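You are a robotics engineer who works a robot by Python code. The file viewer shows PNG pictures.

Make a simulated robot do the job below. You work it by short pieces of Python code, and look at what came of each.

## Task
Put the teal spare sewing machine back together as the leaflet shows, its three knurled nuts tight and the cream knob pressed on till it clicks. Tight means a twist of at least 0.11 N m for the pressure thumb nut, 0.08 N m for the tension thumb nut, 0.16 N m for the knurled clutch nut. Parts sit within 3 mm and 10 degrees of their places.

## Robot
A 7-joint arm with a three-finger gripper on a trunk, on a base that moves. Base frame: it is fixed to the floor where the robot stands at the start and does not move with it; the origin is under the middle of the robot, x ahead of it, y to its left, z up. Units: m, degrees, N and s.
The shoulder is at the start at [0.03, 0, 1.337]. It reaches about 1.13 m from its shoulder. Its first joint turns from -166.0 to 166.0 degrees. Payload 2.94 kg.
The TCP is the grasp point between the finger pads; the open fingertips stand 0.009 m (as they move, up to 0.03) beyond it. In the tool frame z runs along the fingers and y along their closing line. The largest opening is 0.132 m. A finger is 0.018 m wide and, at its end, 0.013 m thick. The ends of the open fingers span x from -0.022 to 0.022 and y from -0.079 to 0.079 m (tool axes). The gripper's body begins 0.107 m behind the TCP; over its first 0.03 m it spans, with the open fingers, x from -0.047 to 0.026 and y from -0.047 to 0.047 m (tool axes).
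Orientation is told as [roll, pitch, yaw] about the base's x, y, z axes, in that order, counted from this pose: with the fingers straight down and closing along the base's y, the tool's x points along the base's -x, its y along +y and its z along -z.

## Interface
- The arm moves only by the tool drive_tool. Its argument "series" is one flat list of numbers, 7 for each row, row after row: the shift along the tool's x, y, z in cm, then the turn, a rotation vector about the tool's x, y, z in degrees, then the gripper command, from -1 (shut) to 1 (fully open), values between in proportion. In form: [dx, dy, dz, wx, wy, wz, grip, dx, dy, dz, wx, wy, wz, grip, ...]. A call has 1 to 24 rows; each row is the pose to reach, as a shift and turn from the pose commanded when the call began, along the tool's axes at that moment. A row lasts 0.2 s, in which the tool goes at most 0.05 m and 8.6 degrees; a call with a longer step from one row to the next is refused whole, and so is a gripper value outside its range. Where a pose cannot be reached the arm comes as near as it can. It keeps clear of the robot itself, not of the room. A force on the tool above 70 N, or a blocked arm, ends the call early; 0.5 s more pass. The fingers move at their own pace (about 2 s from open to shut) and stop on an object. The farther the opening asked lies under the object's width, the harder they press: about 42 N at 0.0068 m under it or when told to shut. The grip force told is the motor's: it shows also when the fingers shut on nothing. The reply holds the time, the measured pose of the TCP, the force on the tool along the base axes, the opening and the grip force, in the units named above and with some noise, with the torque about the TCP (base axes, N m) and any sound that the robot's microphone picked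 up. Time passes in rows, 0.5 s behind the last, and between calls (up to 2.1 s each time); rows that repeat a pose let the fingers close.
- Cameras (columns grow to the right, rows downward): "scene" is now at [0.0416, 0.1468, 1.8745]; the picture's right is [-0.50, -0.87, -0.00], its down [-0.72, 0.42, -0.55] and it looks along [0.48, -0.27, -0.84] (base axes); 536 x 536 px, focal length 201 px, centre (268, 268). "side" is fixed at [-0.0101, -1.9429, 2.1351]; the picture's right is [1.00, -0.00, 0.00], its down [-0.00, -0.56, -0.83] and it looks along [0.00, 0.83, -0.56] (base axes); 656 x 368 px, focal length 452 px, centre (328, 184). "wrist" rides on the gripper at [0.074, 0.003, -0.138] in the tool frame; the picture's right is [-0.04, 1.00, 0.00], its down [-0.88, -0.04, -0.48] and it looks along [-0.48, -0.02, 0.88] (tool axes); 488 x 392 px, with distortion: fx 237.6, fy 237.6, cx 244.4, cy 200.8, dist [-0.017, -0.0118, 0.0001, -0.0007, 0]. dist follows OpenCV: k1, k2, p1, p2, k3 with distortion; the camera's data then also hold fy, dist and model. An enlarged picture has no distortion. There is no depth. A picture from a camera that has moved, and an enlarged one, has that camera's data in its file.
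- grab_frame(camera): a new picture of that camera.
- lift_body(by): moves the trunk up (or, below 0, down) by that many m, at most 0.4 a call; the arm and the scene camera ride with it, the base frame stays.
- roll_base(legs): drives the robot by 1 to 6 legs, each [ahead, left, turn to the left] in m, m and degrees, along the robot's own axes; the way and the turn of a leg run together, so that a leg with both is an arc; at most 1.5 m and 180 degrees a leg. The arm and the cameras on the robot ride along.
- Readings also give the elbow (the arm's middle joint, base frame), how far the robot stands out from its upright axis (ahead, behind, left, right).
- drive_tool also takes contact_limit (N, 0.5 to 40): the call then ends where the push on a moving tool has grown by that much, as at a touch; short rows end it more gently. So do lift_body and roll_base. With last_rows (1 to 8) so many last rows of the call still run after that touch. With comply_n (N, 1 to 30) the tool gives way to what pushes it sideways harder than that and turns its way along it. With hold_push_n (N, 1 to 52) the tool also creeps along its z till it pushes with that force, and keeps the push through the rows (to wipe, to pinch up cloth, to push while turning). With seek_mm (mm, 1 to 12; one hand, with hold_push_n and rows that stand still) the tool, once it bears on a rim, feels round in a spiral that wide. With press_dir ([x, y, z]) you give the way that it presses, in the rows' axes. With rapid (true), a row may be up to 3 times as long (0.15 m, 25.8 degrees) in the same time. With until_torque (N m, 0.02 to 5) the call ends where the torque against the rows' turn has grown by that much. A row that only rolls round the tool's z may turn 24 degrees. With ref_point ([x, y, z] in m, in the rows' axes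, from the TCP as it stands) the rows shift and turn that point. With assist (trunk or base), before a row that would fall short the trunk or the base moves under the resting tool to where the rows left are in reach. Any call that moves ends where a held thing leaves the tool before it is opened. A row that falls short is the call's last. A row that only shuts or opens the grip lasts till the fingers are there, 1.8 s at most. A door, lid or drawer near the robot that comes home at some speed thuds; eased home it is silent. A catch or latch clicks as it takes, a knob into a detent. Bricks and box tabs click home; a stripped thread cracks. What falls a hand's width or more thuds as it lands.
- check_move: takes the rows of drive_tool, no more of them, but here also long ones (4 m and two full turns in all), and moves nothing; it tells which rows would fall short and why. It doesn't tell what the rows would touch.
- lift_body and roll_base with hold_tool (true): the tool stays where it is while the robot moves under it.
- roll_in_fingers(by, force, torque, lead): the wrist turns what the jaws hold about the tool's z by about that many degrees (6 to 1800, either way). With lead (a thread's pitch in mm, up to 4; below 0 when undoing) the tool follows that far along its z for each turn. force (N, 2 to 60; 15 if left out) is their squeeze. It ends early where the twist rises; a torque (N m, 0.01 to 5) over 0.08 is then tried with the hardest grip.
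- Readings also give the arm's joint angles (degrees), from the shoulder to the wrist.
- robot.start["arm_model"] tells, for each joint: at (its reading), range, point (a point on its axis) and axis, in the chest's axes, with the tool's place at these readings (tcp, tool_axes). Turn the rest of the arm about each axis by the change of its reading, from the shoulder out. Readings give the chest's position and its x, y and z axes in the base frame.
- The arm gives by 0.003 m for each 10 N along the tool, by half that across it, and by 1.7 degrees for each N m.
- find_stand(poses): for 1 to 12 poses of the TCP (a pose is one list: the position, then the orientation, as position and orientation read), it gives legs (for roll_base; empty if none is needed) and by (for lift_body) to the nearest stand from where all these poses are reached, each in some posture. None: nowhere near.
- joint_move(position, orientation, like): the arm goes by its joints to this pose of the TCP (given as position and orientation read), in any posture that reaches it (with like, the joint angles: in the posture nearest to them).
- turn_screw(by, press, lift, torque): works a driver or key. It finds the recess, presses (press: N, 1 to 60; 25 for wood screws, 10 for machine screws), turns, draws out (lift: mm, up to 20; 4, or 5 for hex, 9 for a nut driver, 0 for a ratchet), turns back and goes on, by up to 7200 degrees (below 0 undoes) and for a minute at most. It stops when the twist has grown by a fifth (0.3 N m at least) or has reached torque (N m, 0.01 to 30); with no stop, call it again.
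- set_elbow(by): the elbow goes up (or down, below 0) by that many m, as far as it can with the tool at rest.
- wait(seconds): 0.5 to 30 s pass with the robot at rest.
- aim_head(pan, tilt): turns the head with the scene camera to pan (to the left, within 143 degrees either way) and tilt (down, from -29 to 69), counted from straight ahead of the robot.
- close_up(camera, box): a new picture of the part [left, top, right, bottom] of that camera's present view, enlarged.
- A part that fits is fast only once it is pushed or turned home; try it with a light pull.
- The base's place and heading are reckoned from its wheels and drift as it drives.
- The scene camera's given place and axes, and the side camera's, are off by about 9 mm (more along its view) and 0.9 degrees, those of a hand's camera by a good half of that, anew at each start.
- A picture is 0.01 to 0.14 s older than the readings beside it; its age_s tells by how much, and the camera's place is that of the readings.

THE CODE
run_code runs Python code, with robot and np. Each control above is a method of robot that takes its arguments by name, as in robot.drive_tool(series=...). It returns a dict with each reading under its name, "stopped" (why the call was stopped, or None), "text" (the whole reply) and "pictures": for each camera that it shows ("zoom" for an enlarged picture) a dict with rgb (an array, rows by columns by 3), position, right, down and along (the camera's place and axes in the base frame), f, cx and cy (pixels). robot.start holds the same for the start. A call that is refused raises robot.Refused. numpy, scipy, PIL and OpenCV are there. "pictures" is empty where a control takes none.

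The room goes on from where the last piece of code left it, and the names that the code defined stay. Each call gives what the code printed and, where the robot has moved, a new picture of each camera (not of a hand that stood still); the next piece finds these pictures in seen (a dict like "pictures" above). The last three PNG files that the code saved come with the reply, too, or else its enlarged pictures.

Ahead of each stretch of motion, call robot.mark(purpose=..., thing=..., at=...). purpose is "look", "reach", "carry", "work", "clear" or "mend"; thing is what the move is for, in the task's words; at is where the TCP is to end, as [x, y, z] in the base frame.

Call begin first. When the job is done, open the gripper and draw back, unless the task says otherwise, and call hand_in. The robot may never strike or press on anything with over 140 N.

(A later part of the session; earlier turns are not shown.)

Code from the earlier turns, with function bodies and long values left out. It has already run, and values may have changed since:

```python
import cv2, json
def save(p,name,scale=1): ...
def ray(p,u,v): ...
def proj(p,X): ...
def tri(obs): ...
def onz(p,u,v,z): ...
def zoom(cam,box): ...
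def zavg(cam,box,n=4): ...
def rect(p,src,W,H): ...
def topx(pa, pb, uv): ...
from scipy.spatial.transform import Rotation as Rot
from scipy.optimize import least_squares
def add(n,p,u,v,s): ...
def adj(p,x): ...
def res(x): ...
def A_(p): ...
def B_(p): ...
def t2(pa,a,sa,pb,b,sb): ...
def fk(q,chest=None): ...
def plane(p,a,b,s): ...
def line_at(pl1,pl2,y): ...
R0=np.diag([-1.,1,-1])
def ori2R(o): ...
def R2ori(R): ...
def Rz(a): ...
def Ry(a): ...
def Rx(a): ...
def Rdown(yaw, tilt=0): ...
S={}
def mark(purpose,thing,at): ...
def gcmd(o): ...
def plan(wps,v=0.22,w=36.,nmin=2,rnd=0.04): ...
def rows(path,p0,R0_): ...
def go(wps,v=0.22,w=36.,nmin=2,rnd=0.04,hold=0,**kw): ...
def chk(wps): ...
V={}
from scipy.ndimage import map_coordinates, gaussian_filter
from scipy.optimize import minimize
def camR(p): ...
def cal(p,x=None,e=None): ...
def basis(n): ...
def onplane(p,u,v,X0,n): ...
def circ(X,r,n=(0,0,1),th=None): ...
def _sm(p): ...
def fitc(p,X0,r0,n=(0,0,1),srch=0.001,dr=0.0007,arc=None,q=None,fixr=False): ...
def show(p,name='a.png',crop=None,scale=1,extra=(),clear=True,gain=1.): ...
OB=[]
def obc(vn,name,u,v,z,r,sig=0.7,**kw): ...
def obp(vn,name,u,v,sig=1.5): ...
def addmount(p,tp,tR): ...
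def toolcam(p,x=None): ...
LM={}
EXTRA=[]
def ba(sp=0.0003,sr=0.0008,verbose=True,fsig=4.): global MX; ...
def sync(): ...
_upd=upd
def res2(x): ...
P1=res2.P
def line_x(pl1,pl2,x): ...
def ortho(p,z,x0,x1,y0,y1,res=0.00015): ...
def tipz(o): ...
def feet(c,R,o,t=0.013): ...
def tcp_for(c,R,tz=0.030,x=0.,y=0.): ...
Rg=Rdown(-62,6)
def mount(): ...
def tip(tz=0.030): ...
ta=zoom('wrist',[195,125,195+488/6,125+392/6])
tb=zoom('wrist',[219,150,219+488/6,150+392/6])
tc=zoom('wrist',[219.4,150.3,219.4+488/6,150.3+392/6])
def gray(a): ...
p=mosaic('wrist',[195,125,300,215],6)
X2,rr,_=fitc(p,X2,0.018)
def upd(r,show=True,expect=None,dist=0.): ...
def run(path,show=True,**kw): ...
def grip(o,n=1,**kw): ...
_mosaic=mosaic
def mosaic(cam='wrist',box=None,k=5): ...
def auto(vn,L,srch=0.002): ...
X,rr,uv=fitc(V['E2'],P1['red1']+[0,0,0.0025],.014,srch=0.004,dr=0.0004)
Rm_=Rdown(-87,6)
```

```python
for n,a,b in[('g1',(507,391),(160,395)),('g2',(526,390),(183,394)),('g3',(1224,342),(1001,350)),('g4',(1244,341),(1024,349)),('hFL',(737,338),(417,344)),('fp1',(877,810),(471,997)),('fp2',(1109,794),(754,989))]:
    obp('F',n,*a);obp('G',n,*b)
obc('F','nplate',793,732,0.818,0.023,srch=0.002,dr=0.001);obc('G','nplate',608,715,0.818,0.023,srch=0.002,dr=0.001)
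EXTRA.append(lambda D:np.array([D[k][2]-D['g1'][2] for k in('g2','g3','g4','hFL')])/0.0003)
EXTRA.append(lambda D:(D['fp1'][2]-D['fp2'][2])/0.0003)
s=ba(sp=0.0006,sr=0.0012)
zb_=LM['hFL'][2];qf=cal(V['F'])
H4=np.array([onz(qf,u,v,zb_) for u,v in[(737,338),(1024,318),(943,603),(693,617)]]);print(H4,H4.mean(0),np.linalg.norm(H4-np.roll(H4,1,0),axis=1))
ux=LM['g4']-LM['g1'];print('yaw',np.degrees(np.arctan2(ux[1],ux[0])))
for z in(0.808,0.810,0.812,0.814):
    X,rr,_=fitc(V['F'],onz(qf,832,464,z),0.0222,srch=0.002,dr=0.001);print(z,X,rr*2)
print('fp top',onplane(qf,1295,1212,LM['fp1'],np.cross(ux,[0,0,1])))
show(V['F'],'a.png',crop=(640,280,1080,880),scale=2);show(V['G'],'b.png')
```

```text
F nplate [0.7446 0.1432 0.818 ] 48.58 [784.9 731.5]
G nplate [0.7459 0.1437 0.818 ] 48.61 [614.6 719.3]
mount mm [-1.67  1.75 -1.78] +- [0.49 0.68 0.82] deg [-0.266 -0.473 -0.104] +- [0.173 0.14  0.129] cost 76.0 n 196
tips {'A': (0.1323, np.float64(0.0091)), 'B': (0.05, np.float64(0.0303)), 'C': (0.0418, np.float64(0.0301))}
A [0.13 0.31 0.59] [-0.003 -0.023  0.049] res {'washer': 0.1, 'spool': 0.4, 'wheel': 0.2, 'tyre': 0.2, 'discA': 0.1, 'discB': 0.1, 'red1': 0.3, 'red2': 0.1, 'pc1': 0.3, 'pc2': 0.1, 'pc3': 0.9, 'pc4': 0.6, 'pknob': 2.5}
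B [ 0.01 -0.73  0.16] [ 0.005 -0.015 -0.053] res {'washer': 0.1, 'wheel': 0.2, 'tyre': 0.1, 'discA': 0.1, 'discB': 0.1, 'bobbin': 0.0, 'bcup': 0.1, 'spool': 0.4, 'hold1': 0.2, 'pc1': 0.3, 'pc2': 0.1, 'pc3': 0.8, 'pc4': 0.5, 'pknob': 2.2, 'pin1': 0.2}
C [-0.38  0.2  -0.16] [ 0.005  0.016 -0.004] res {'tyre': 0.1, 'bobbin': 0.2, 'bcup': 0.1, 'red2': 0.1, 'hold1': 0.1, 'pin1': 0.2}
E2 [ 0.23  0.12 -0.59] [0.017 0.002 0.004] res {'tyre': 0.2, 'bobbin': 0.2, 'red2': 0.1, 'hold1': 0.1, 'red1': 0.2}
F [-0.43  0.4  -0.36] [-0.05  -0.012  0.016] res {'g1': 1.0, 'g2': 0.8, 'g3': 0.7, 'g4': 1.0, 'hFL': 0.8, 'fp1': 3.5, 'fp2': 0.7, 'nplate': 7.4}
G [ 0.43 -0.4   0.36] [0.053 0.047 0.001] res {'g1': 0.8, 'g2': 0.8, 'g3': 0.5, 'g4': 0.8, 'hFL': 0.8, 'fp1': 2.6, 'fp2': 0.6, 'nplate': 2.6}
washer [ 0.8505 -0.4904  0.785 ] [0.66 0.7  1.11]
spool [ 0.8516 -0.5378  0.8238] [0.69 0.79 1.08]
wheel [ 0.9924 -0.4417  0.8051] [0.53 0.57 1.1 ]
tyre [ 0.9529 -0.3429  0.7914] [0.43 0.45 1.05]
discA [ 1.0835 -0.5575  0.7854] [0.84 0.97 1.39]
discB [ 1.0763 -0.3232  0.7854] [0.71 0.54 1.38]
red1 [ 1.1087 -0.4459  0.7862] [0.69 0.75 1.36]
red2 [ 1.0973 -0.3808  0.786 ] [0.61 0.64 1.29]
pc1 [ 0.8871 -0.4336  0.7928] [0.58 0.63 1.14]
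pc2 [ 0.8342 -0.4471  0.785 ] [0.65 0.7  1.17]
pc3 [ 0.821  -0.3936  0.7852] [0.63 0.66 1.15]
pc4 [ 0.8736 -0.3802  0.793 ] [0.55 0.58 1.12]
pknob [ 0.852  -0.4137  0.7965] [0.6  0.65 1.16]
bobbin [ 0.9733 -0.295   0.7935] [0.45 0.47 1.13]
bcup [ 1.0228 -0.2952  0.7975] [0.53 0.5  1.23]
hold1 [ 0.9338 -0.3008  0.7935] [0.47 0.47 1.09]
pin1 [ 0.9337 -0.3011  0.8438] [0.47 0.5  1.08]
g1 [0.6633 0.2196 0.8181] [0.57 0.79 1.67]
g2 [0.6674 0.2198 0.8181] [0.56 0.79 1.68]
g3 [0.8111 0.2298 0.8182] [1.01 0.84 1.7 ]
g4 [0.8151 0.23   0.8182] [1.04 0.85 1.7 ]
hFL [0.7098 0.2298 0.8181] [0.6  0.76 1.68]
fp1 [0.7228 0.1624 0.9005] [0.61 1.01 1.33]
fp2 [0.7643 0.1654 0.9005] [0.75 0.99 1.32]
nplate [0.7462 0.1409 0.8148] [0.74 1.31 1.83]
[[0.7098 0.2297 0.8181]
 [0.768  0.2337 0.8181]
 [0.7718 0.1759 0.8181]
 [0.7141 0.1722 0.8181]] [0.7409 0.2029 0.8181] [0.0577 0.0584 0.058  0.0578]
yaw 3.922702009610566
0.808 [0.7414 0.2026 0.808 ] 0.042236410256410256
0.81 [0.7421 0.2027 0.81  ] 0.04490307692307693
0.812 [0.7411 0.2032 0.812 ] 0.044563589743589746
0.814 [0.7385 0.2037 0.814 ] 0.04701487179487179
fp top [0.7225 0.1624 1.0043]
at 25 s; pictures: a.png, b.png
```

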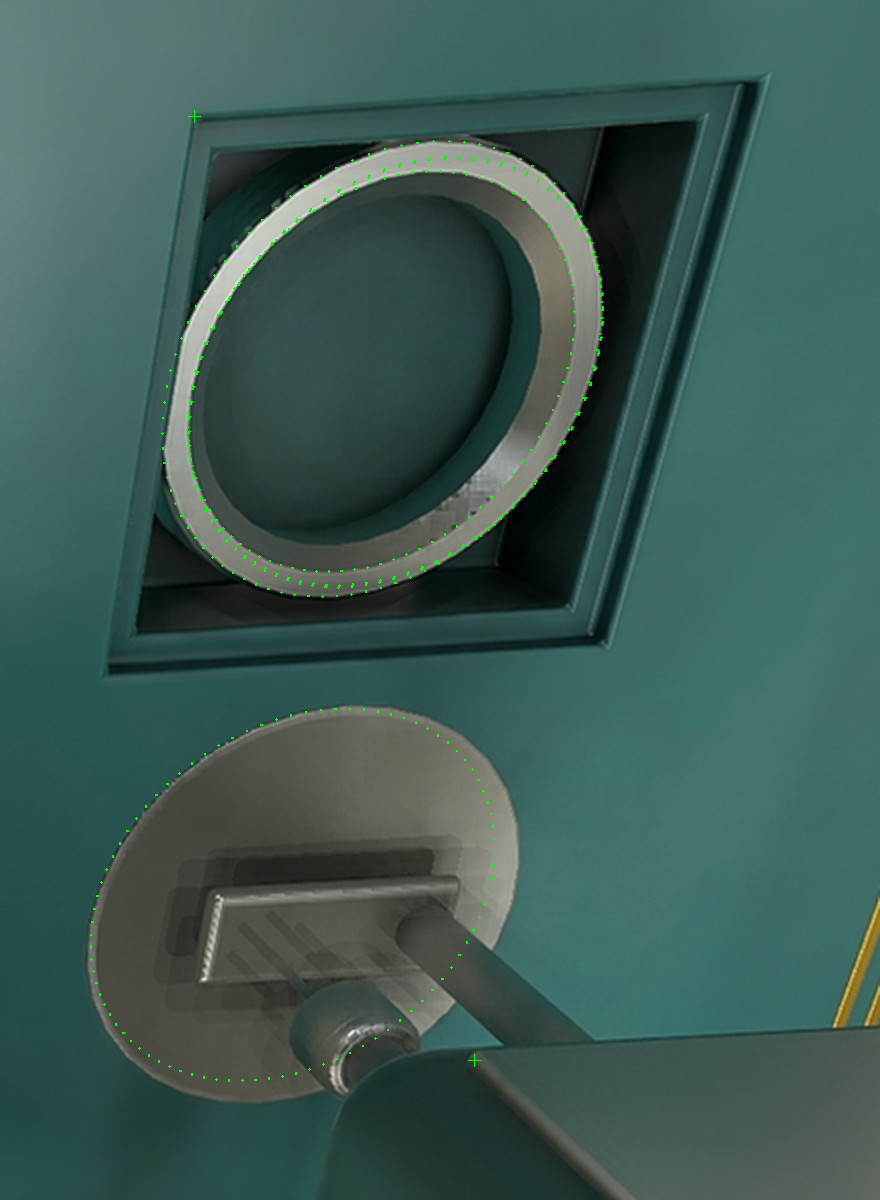

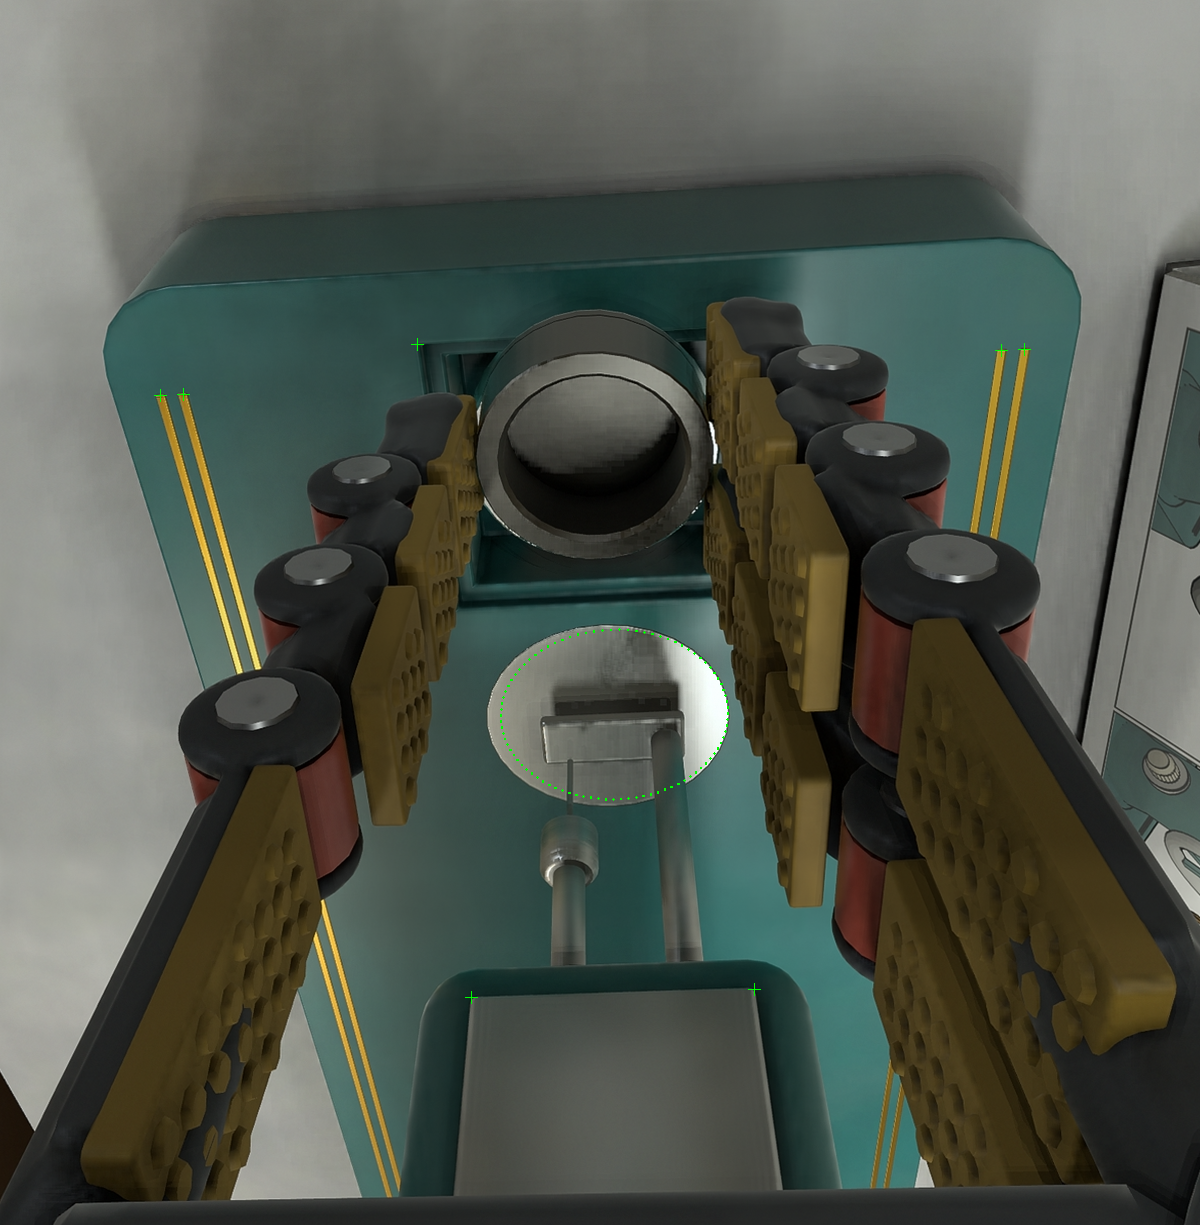

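```python
OB[:]=[o for o in OB if o[1] not in('nplate','fp1','pknob')]
EXTRA.pop()
obc('F','nplate',793,732,0.819,0.0258,srch=0.002,dr=0.001);obc('G','nplate',608,715,0.819,0.0258,srch=0.002,dr=0.001)
EXTRA.append(lambda D:(D['nplate'][2]-D['g1'][2]-0.0007)/0.0006)
s=ba(sp=0.0006,sr=0.0012,verbose=False)
zb_=LM['hFL'][2];qf=cal(V['F'])
H4=np.array([onz(qf,u,v,zb_) for u,v in[(737,338),(1024,318),(943,603),(693,617)]]);HC=H4.mean(0);print(HC,LM['nplate'],(LM['g1']+LM['g4'])/2)
def concentric(p,C,r,z0,arc=None,dr=0.001,srch=0.0012):
    """height at which a circle seen in p is nearest to the vertical axis through C"""
    q=cal(p);X,rr,uv=fitc(p,[C[0],C[1],z0],r,srch=srch,dr=dr,arc=arc);d=X-q['position'];t=((np.array(C[:2])-q['position'][:2])@d[:2])/(d[:2]@d[:2])
    X=q['position']+t*d;return X.round(4),round(rr*t*2000,2)
V['F']['_ov']=[]
print('ring out',concentric(V['F'],HC,0.0245,0.811));print('ring in',concentric(V['F'],HC,0.0215,0.811,dr=0.0007))
print('funnel',concentric(V['F'],HC,0.0186,0.806,arc=(-100,110)));print('floor',concentric(V['F'],HC,0.0186,0.797,arc=(-60,90),srch=0.002,dr=0.0004))
show(V['F'],'a.png',crop=(660,290,1060,640),scale=2.5)
def held(p,X0,r,n0,arc=None,srch=0.0015,dr=0.0006,tilt=True):
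    """circle of known radius r in tool axes -> centre, normal"""
    q=toolcam(p);im=_sm(p);X,rr,_=fitc(p,X0,r,n=n0,q=q,srch=srch,dr=dr,arc=arc);p['_ov'].pop()
    X=q['position']+(X-q['position'])*r/rr;a,b,n=basis(n0);th=np.linspace(0,2*np.pi,150,endpoint=False)
    if arc is not None:
        uv=proj(q,circ(X,r,n,th))-proj(q,X);an=np.degrees(np.arctan2(uv[:,1],uv[:,0]));arcs=[arc] if np.isscalar(arc[0]) else arc
        th=th[np.any([((an-a0)%360)<=((a1-a0)%360) for a0,a1 in arcs],0)]
    h=np.linalg.norm(X-q['position'])/q['f']
    def geo(x):
        Rr=Rot.from_rotvec((a*x[3]+b*x[4])*0.001/r).as_matrix();return X+x[:3]*0.001,Rr
    def sc(x):
        C,Rr=geo(x);U=(np.outer(np.cos(th),a)+np.outer(np.sin(th),b))@Rr.T
        v=[np.stack([map_coordinates(im[...,k],proj(q,C+(r+e*h)*U)[:,::-1].T,order=1) for k in range(3)],-1) for e in(1,-1)]
        return -np.sqrt(np.linalg.norm(v[0]-v[1],axis=1)+0.05).mean()
    if tilt:
        x=min((minimize(sc,x0,method='Nelder-Mead',options=dict(initial_simplex=np.vstack([x0,x0+np.eye(5)*0.3]),xatol=0.005,fatol=1e-5)) for x0 in np.array([[0,0,0,0,0],[0,0,0,.5,0],[0,0,0,-.5,0]],float)),key=lambda o:o.fun).x
        X,Rr=geo(x);n=Rr@n
    p['_ov'].append(proj(q,circ(X,r,n)));return X,n
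up_t=Rg.T@[0,0,1]
for k in('E','F','G'):
    V[k]['_ov']=[];Xh,nh=held(V[k],[-0.0006,0,0.024],0.018,up_t);print(k,(Xh*1000).round(2),np.degrees(nh-up_t).round(2),(held(V[k],[-0.0006,0,0.024],0.018,up_t,tilt=False)[0]*1000).round(2))
show(V['G'],'b.png',crop=(400,280,800,620),scale=2.5)
```

```text
F nplate [0.7447 0.1432 0.819 ] 51.66 [789.7 736.5]
G nplate [0.7447 0.1438 0.819 ] 51.38 [606.9 720.2]
mount mm [-1.7   1.67 -1.79] +- [0.48 0.66 0.82] deg [-0.295 -0.466 -0.093] +- [0.164 0.138 0.129] cost 43.6 n 188
tips {'A': (0.1323, np.float64(0.0091)), 'B': (0.05, np.float64(0.0303)), 'C': (0.0418, np.float64(0.0301))}
[0.7409 0.2028 0.8179] [0.7448 0.143  0.8184] [0.7393 0.2247 0.8179]
ring out (array([0.7409, 0.2028, 0.8088]), np.float64(47.8))
ring in (array([0.7409, 0.2028, 0.8088]), np.float64(42.08))
funnel (array([0.7409, 0.2028, 0.8064]), np.float64(37.0))
floor (array([0.7408, 0.2027, 0.7988]), np.float64(37.71))
E [-0.37  0.04 23.91] [ 0.1   0.24 -0.01] [-0.35  0.05 23.85]
F [-0.29  0.01 23.86] [-0.2  -0.07  0.02] [-0.42  0.02 24.13]
G [-1.28  0.08 25.34] [ 0.01 -0.52  0.  ] [-1.34  0.11 25.44]
at 25 s; pictures: a.png, b.png
```

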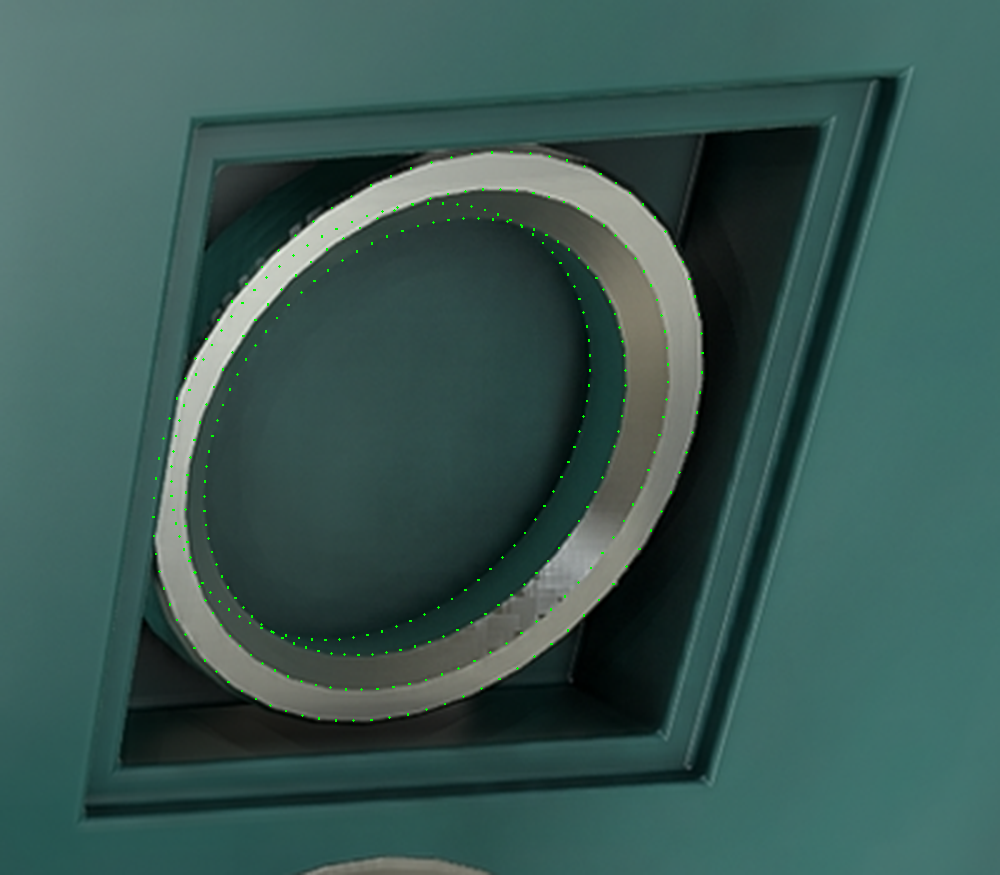

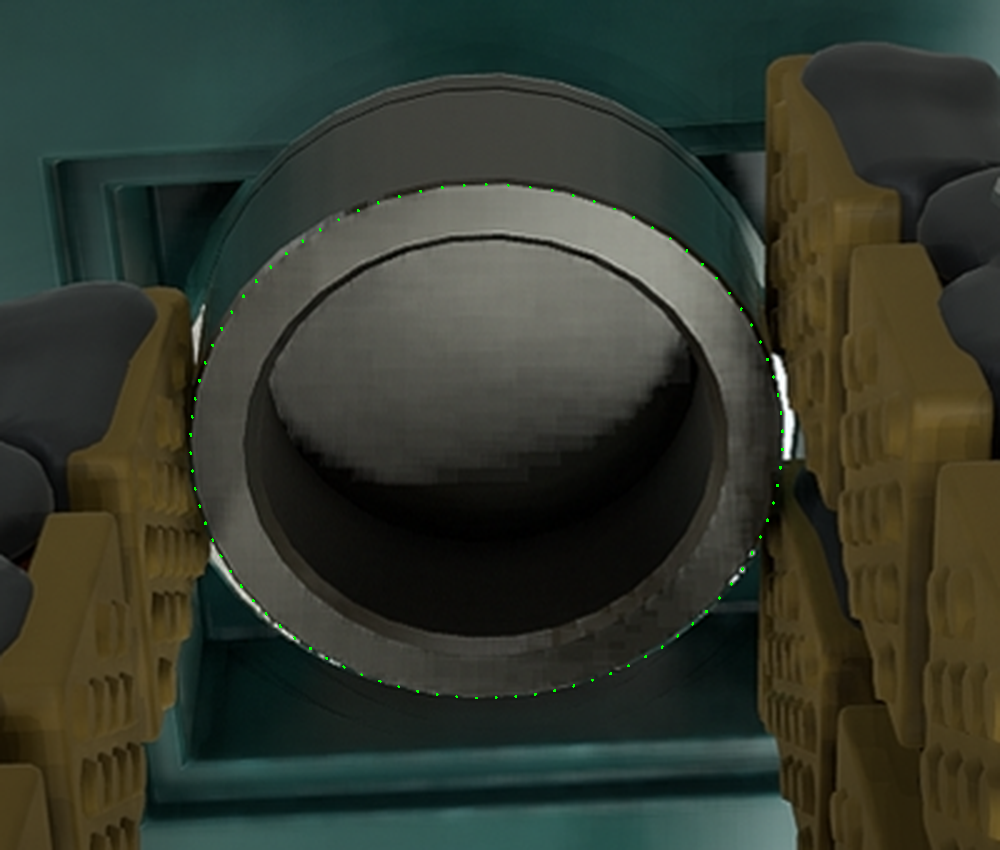

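```python
MYAW=3.92;EX=Rz(MYAW)@[1,0,0];EY=Rz(MYAW)@[0,1,0];EZ=np.array([0,0,1.])
def adopt(p):
    """take the located pose of view p as the believed tool pose"""
    e=p['e'];E=Rot.from_rotvec(e[3:]).as_matrix();S['p']=p['tp']+e[:3];S['R']=E@p['tR'];S['var']=0.0002**2;S['vr']=0.0006**2
def goldend(p,X):
    q=cal(p);a=np.arange(-0.0019,0.00191,0.00005);X=np.array(X)
    b=np.arange(-0.012,0.005,0.00005)
    def patch(X,a):
        uv=proj(q,X+a[None,:,None]*EX+b[:,None,None]*EY).astype(np.float32);im=cv2.remap(p['rgb'].astype(np.float32),uv[...,0],uv[...,1],cv2.INTER_LINEAR);return im[...,0]-im[...,2]
    for it in range(3):
        g=patch(X,a);g=g-np.percentile(g,30);pr=g[:120].mean(0);w=np.clip(pr-0.3*pr.max(),0,None);da=(w@a)/w.sum();X=X+da*EX
    ln=g[:,np.abs(a-da)<0.0004].mean(1);lv=0.5*(np.median(ln[:160])+np.median(ln[-30:]));i=np.where(ln>lv)[0].max();db=b[i]+0.00005*(ln[i]-lv)/(ln[i]-ln[min(i+1,len(ln)-1)]+1e-6)
    return proj(q,X+db*EY)
def locate(vn,ob,sp=0.0007,sr=0.001,use=True,add=True):
    p=V[vn];X=np.array([LM[o[0]] for o in ob]);uv=np.array([o[1] for o in ob])
    lite={k:p[k] for k in('position','right','down','along','f','cx','cy','tp')}
    f=lambda e:np.r_[((proj(cal(lite,None,e),X)-uv)/0.6).ravel(),e[:3]/sp,e[3:]/sr]
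    s=least_squares(f,np.zeros(6),x_scale=0.001,loss='soft_l1');p['e']=s.x
    print('loc',vn,(s.x[:3]*1000).round(2),np.degrees(s.x[3:]).round(2),{o[0]:round(float(np.hypot(*d)),1) for o,d in zip(ob,proj(cal(p),X)-uv)})
    if add:
        for o in ob:OB.append((vn,o[0],o[1][0],o[1][1],0.7))
    if use:adopt(p)
OB[:]=[o for o in OB if o[1] not in('g1','g2','g3','g4')]
for vn in 'FG':
    for n in('g1','g2','g3','g4'):
        uv=goldend(V[vn],LM[n]);OB.append((vn,n,*uv,0.6));print(vn,n,uv.round(1))
s=ba(sp=0.0006,sr=0.0012,verbose=False)
qf=cal(V['F']);HC=np.array([onz(qf,u,v,LM['hFL'][2]) for u,v in[(737,338),(1024,318),(943,603),(693,617)]]).mean(0)
Xr,rr,_=fitc(V['F'],[HC[0],HC[1],HC[2]-0.0091],0.021,dr=0.0003);print(HC,Xr)
def hc(): return LM['nplate']*[1,1,0]+[0,0,LM['g1'][2]]+HOFF
HOFF=HC-LM['nplate']*[1,1,0]-[0,0,LM['g1'][2]]
def locbed(vn,box=[135,110,360,275]):
    V[vn]=p=mosaic('wrist',box,5);ob=[]
    X,rr,uv=fitc(p,LM['nplate'],0.0258,srch=0.003,dr=0.0004);ob.append(('nplate',uv));locate(vn,ob,use=False,add=False)
    for n in('g1','g2','g3','g4'):
        try: uv=goldend(p,LM[n]);ob.append((n,uv));p['_ov'].append(uv)
        except Exception as ex: print(n,ex)
    locate(vn,ob);return p
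adopt(V['G'])
Hh=np.array([-0.00035,0.00003,0.0239])
Rm_=Rz(MYAW-90)@Ry(-6)@R0
tgt=HC+[0,0,0.0125]
mark('carry','black hook cup',HC+[0,0,0.0086]-Rm_@Hh)
go([(tgt+[0,0.004,0.012]-Rm_@Hh,Rm_),(tgt-Rm_@Hh,Rm_)],v=0.05,hold=1,contact_limit=4)
p=locbed('H');print('cup top vs well mm',((S['p']+S['R']@Hh-hc())*1000).round(2));show(p,'a.png',scale=1.3)
```

```text
F g1 [506.7 390.5]
F g2 [525.7 389.3]
F g3 [1224.3  341.9]
F g4 [1244.1  340.5]
G g1 [160.  394.7]
G g2 [182.  393.4]
G g3 [1001.4  349.3]
G g4 [1024.9  348.1]
mount mm [-1.69  1.68 -1.79] +- [0.47 0.66 0.82] deg [-0.29 -0.47 -0.1 ] +- [0.163 0.133 0.128] cost 43.5 n 188
tips {'A': (0.1323, np.float64(0.0091)), 'B': (0.05, np.float64(0.0303)), 'C': (0.0418, np.float64(0.0301))}
[0.7409 0.2029 0.8179] [0.7408 0.2028 0.8088]
t 26.6 p [0.7407, 0.205, 0.8554] o [-0.1, -5.8, -86.0] F [0.6, 0.7, -0.1] T [-0.01, 0.01, 0.01] open 0.0355 gf 12.0 stop None []
   meas err mm [ 0.6 -0.5  0.8] deg [0.06 0.06 0.04] q [-50.9  36.3  28.2  66.7  -4.9  52.8 139.8] elbow [0.5217, -0.0345, 1.3667]
loc H [-0.1  -0.02  0.02] [-0.  0. -0.] {'nplate': 0.0}
loc H [-0.2  -0.16 -0.06] [0.01 0.02 0.12] {'nplate': 0.2, 'g1': 0.1, 'g2': 0.4, 'g3': 0.1, 'g4': 0.2}
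cup top vs well mm [ 0.04 -0.36 12.77]
at 27 s; pictures: scene, wrist, side, a.png
```

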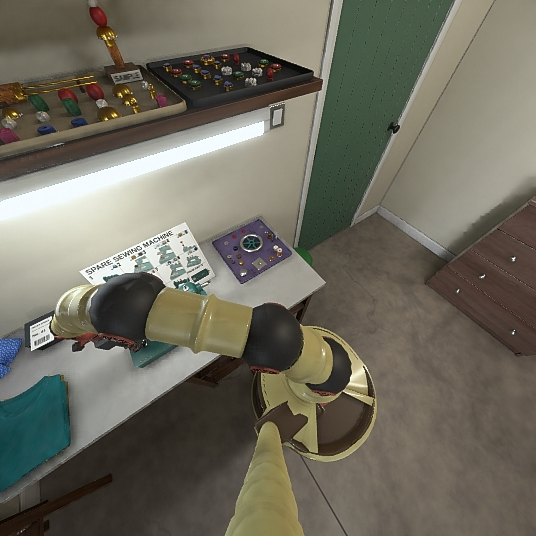

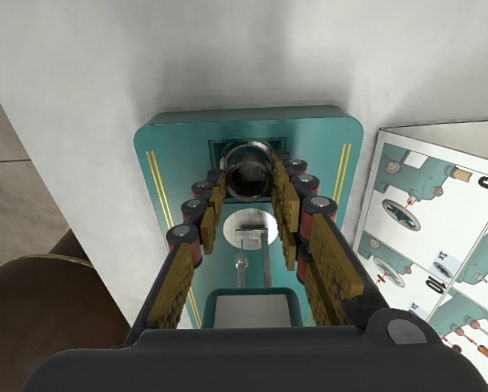

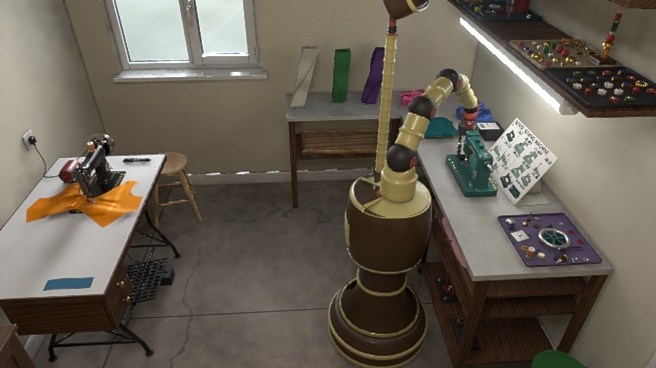

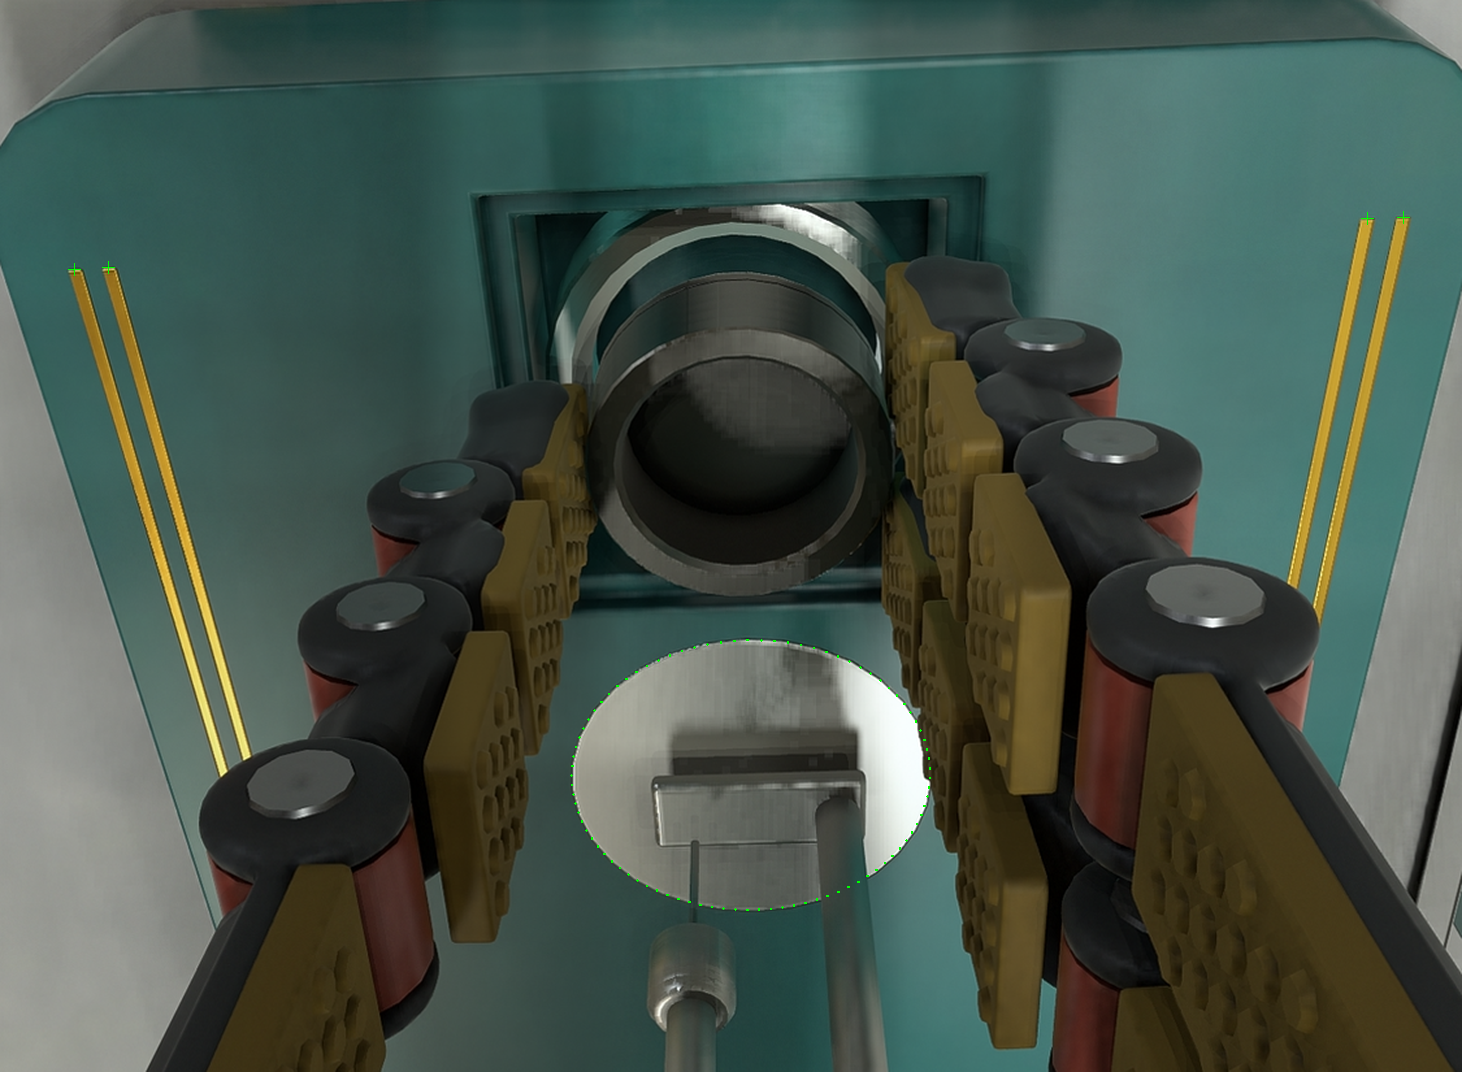

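```python
tgt=hc()+[0,0,0.0055]
go([(hc()+[0,0,0.0105]-Rm_@Hh,Rm_),(tgt-Rm_@Hh,Rm_)],v=0.006,contact_limit=2)
p=locbed('I');print('cup top vs well mm',((S['p']+S['R']@Hh-hc())*1000).round(2),'lowest corner',(S['p']+S['R']@[0.022,0.02,0.030])[2]-hc()[2]);show(p,'a.png',crop=(300,100,850,520),scale=2)
```

```text
t 28.5 p [0.7404, 0.206, 0.8495] o [0.1, -6.2, -85.9] F [-2.9, 0.5, -0.8] T [0.02, 0.07, 0.08] open 0.0355 gf 12.1 stop stopped in row 7: the force on the tool changed by as much as was asked; the commanded pose now lies on the row's line, as far along as the tool got ["stopped in row 7: the force on the tool changed by as much as was asked; the commanded pose now lies on the row's line, as far along as the tool got"]
   meas err mm [-0.4  0.1  3. ] deg [-0.17 -0.1   0.2 ] q [-51.1  36.8  28.3  66.5  -5.4  52.7 140.3] elbow [0.5225, -0.0312, 1.3652]
loc I [ 0.14 -0.06  0.07] [-0. -0.  0.] {'nplate': 0.0}
loc I [ 0.12 -0.16 -0.1 ] [-0.01  0.01  0.02] {'nplate': 0.2, 'g1': 0.0, 'g2': 0.0, 'g3': 0.1, 'g4': 0.1}
cup top vs well mm [-0.25 -0.12  8.42] lowest corner -2.314488196519804e-05
at 28 s; pictures: scene, wrist, side, a.png
```

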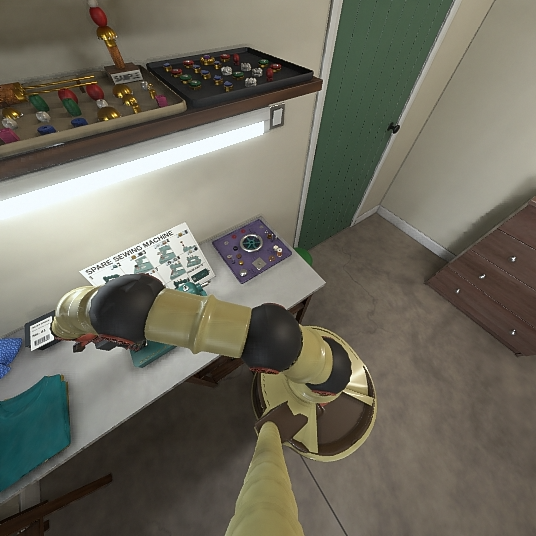

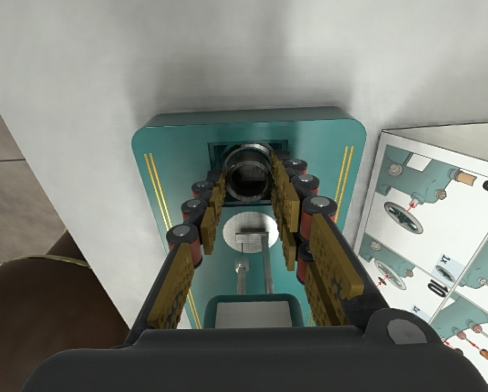

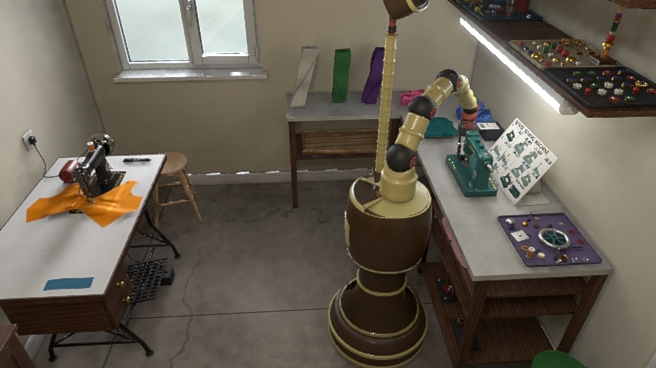

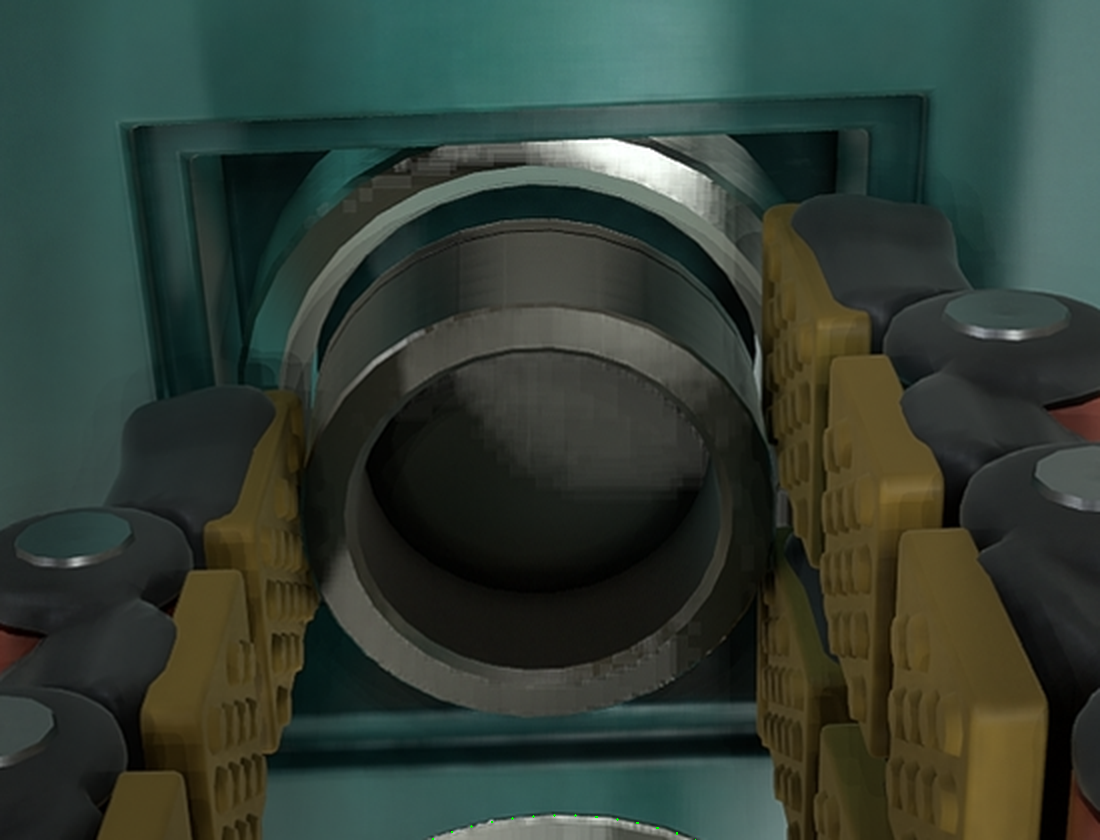

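```python
mark('clear','black hook cup',S['p']+[0,0,0.0007])
pp=S['p']+[0,0.0001,0.0007];RR=S['R']
run([(pp,RR,S['g']),(pp,RR,S['g']),(pp,RR,0.040),(pp,RR,0.040)])
p=locbed('J');show(p,'a.png',crop=(300,100,850,520),scale=2)
```

```text
t 29.7 p [0.7399, 0.2069, 0.8507] o [0.0, -6.2, -86.4] F [0.1, -0.3, 1.3] T [0.03, 0.0, 0.0] open 0.0398 gf 0.1 stop None ['mean force: [-1.17, 0.13, 0.28]']
   meas err mm [-0.   0.3 -0.2] deg [-0.01  0.02 -0.13] q [-51.   36.7  28.2  66.5  -5.3  52.9 140.6] elbow [0.5243, -0.0332, 1.3645]
loc J [ 0.03 -0.56  0.49] [-0. -0. -0.] {'nplate': 0.1}
loc J [ 0.26 -0.64  0.37] [-0.   -0.03 -0.24] {'nplate': 0.1, 'g1': 0.2, 'g2': 0.2, 'g3': 0.2, 'g4': 0.2}
at 30 s; pictures: scene, wrist, side, a.png
```

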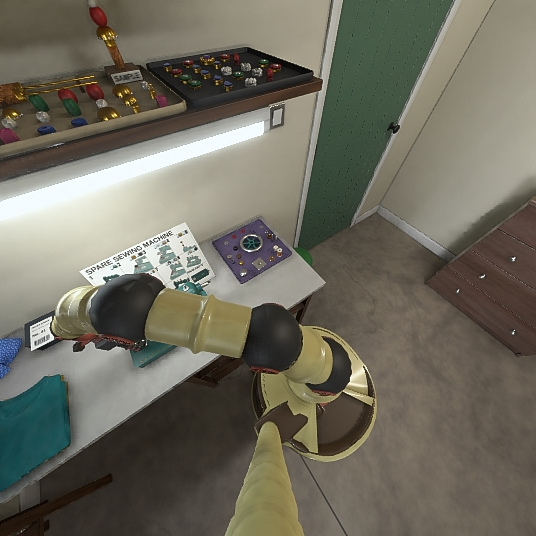

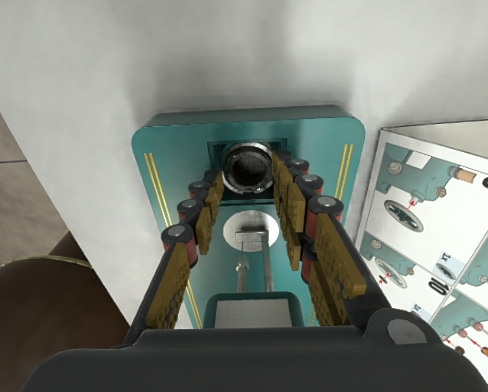

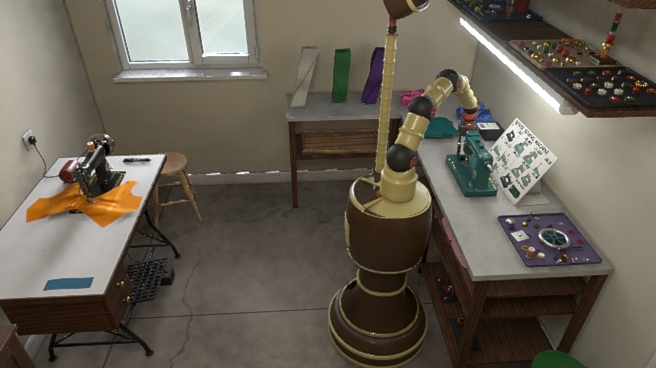

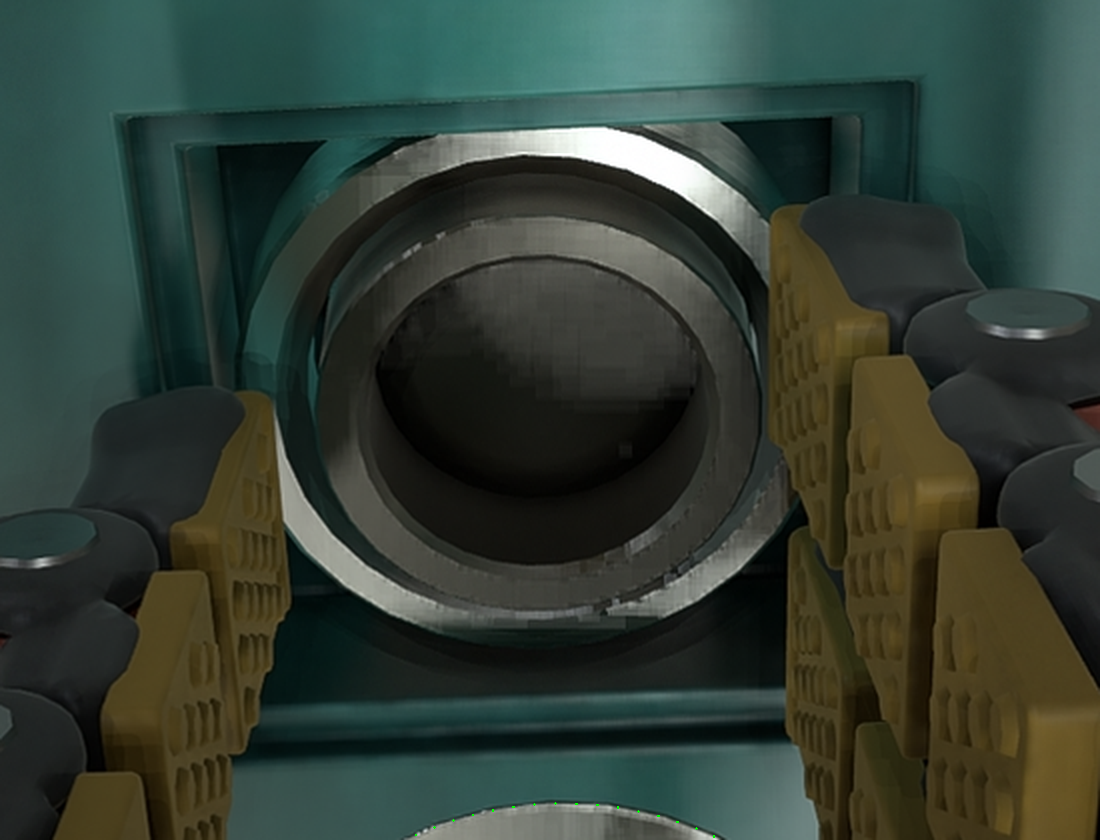

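```python
def world(p,X0,r,n0=(0,0,1),**kw):
    q=cal(p);tq=toolcam(p);Rw=camR(q)@camR(tq).T;tw=q['position']-Rw@tq['position']
    X,n=held(p,Rw.T@(np.array(X0)-tw),r,Rw.T@np.array(n0,float),**kw);return Rw@X+tw,Rw@n
p=V['J'];X,n=world(p,hc()-[0,0,0.0045],0.018);print((X-hc())*1000,np.degrees(n[:2]))
print(concentric(p,hc(),0.018,0.8135,dr=0.0003));print('inner',concentric(p,hc(),0.0135,0.8125,dr=0.0008));print('inner top',concentric(p,hc(),0.0145,0.8135,dr=0.0004))
show(p,'a.png',crop=(400,150,750,450),scale=3)
qa=cal(V['A'])
for n_,uv,z in[('case',(467,946.5),0.797),('pin2',(401,955),0.8442),('hold2',(447,834),0.7935),('pspring',(345,863),0.804),('tspring',(481,1051),0.794)]:print(n_,onz(qa,*uv,z))
oa=ortho(V['A'],0.795,0.92,1.12,-0.61,-0.47)
c=onz(qa,467,946.5,0.797)
show(oa,'b.png',extra=[oa['map'](f) for f in feet(c,Rdown(0,6),0.033)+feet(c,Rdown(25,6),0.033)],gain=1.3)
```

```text
[ 0.1521 -1.61   -7.9957] [0.1885 0.2579]
(array([0.7409, 0.2029, 0.813 ]), np.float64(35.41))
inner (array([0.7411, 0.2029, 0.8116]), np.float64(28.09))
inner top (array([0.741 , 0.2029, 0.8129]), np.float64(29.14))
case [ 0.9878 -0.5552  0.797 ]
pin2 [ 0.9539 -0.5542  0.8442]
hold2 [ 0.9528 -0.5545  0.7935]
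pspring [ 0.9539 -0.579   0.804 ]
tspring [ 1.0299 -0.5598  0.794 ]
at 30 s; pictures: a.png, b.png
```

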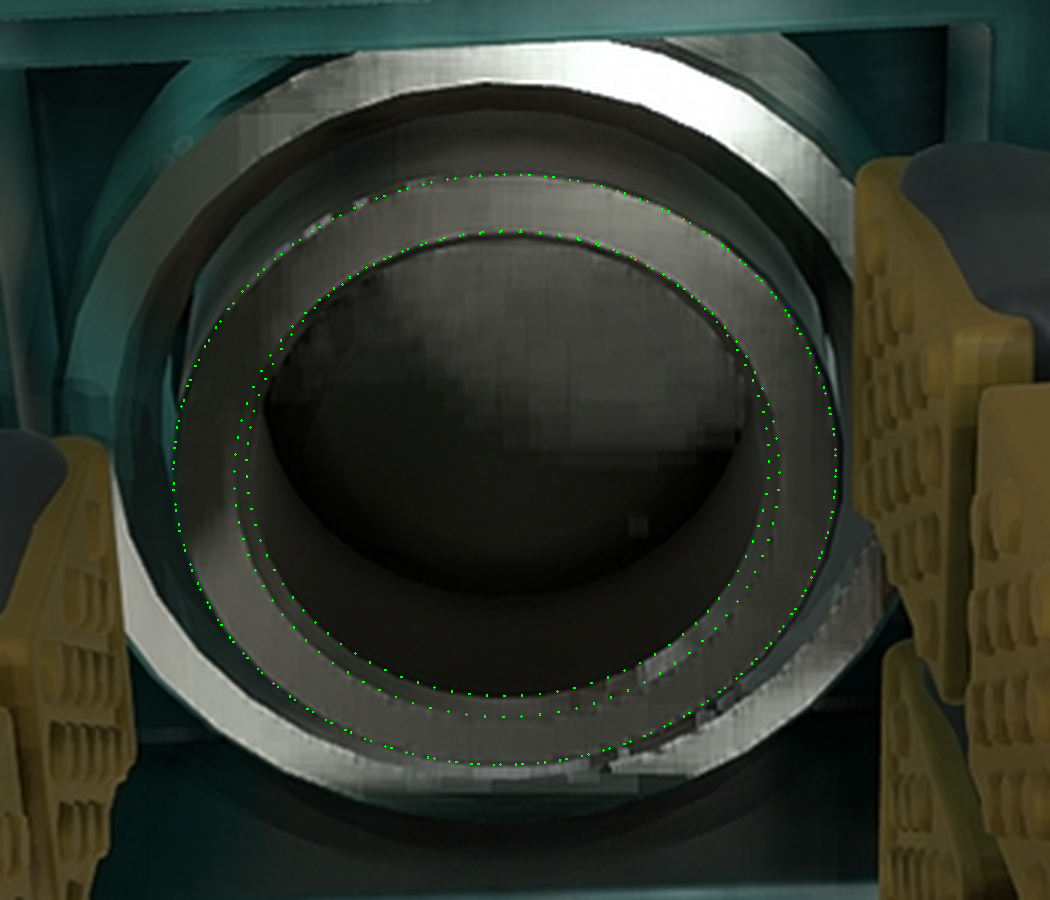

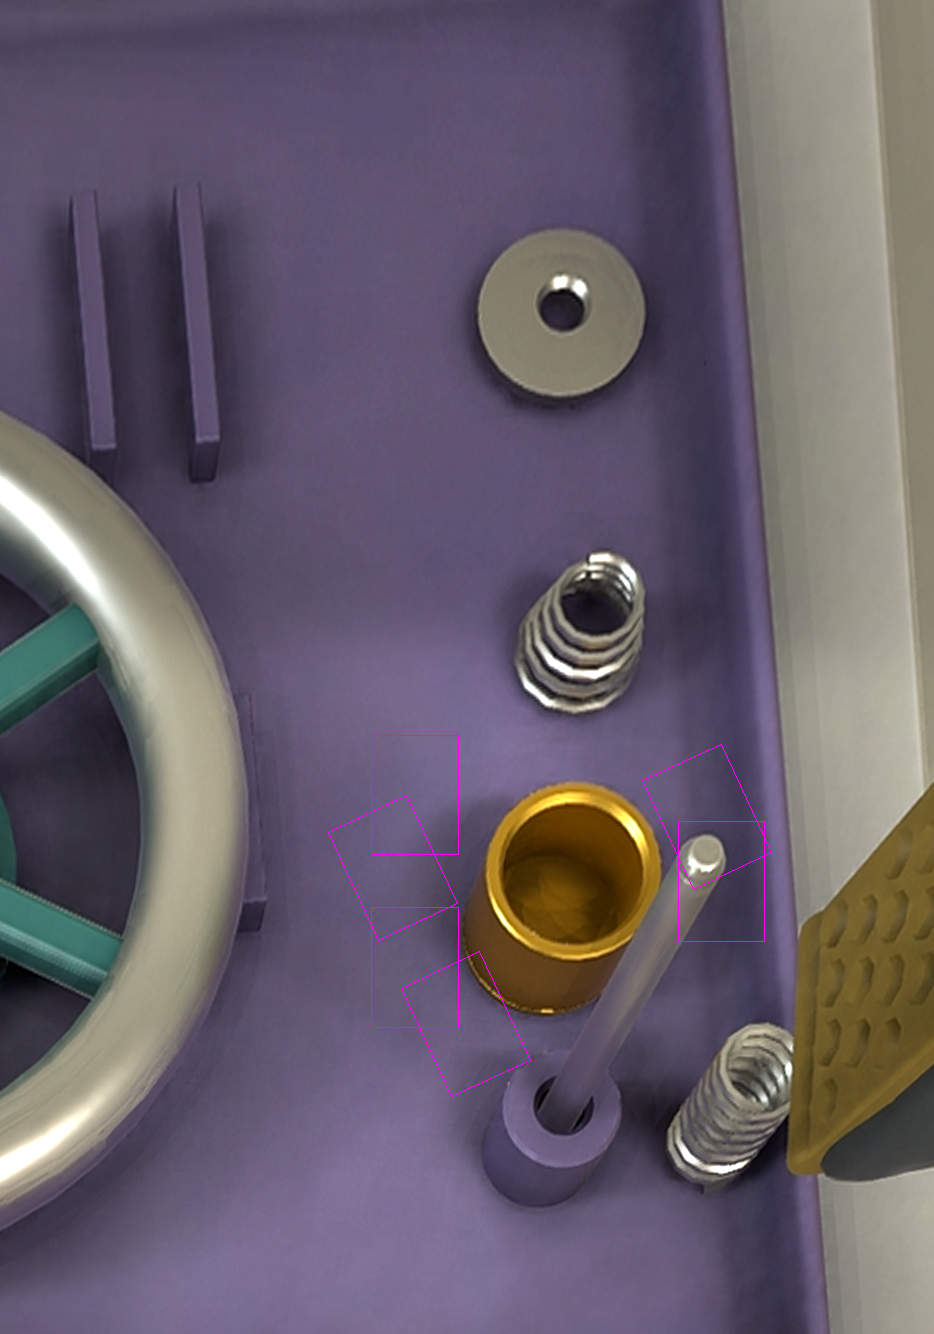

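```python
OB[:]=[o for o in OB if o[0] not in('I','J')]
Rg=Rdown(3,6);cg=np.array([0.9878,-0.5552,0.797])
mark('reach','brass bobbin case',tcp_for(cg-[0,0,0.005],Rg))
go([([0.739,0.222,0.885],Rm_),([0.64,0.235,0.95],Rm_,0.034),([0.61,-0.2,0.96],Rdown(-45,6)),([0.82,-0.49,0.93],Rdown(-12,6)),(tcp_for(cg+[0,0,0.085],Rg),Rg),(tcp_for(cg+[0,0,0.02],Rg),Rg)],v=0.27,w=40,rnd=0.10,hold=1)
V['K']=mosaic('wrist',[130,30,420,300],5);save(V['K'],'a.png')
```

```text
Traceback (most recent call last):
  File "code34", line 5, in <module>
    go([([0.739,0.222,0.885],Rm_),([0.64,0.235,0.95],Rm_,0.034),([0.61,-0.2,0.96],Rdown(-45,6)),([0.82,-0.49,0.93],Rdown(-12,6)),(tcp_for(cg+[0,0,0.085],Rg),Rg),(tcp_for(cg+[0,0,0.02],Rg),Rg)],v=0.27,w=40,rnd=0.10,hold=1)
    ~~^^^^^^^^^^^^^^^^^^^^^^^^^^^^^^^^^^^^^^^^^^^^^^^^^^^^^^^^^^^^^^^^^^^^^^^^^^^^^^^^^^^^^^^^^^^^^^^^^^^^^^^^^^^^^^^^^^^^^^^^^^^^^^^^^^^^^^^^^^^^^^^^^^^^^^^^^^^^^^^^^^^^^^^^^^^^^^^^^^^^^^^^^^^^^^^^^^^^^^^^^^^^^^^^^^^^^^^
  File "code12", line 47, in go
    return run(path,**kw)
  File "code26", line 23, in run
    r=robot.drive_tool(series=rows(ch,p0,R0_),**kw);S['g']=ch[-1][2]
Refused: row 6 steps farther than a row can; nothing moved
at 30 s; pictures: scene, wrist, side
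```

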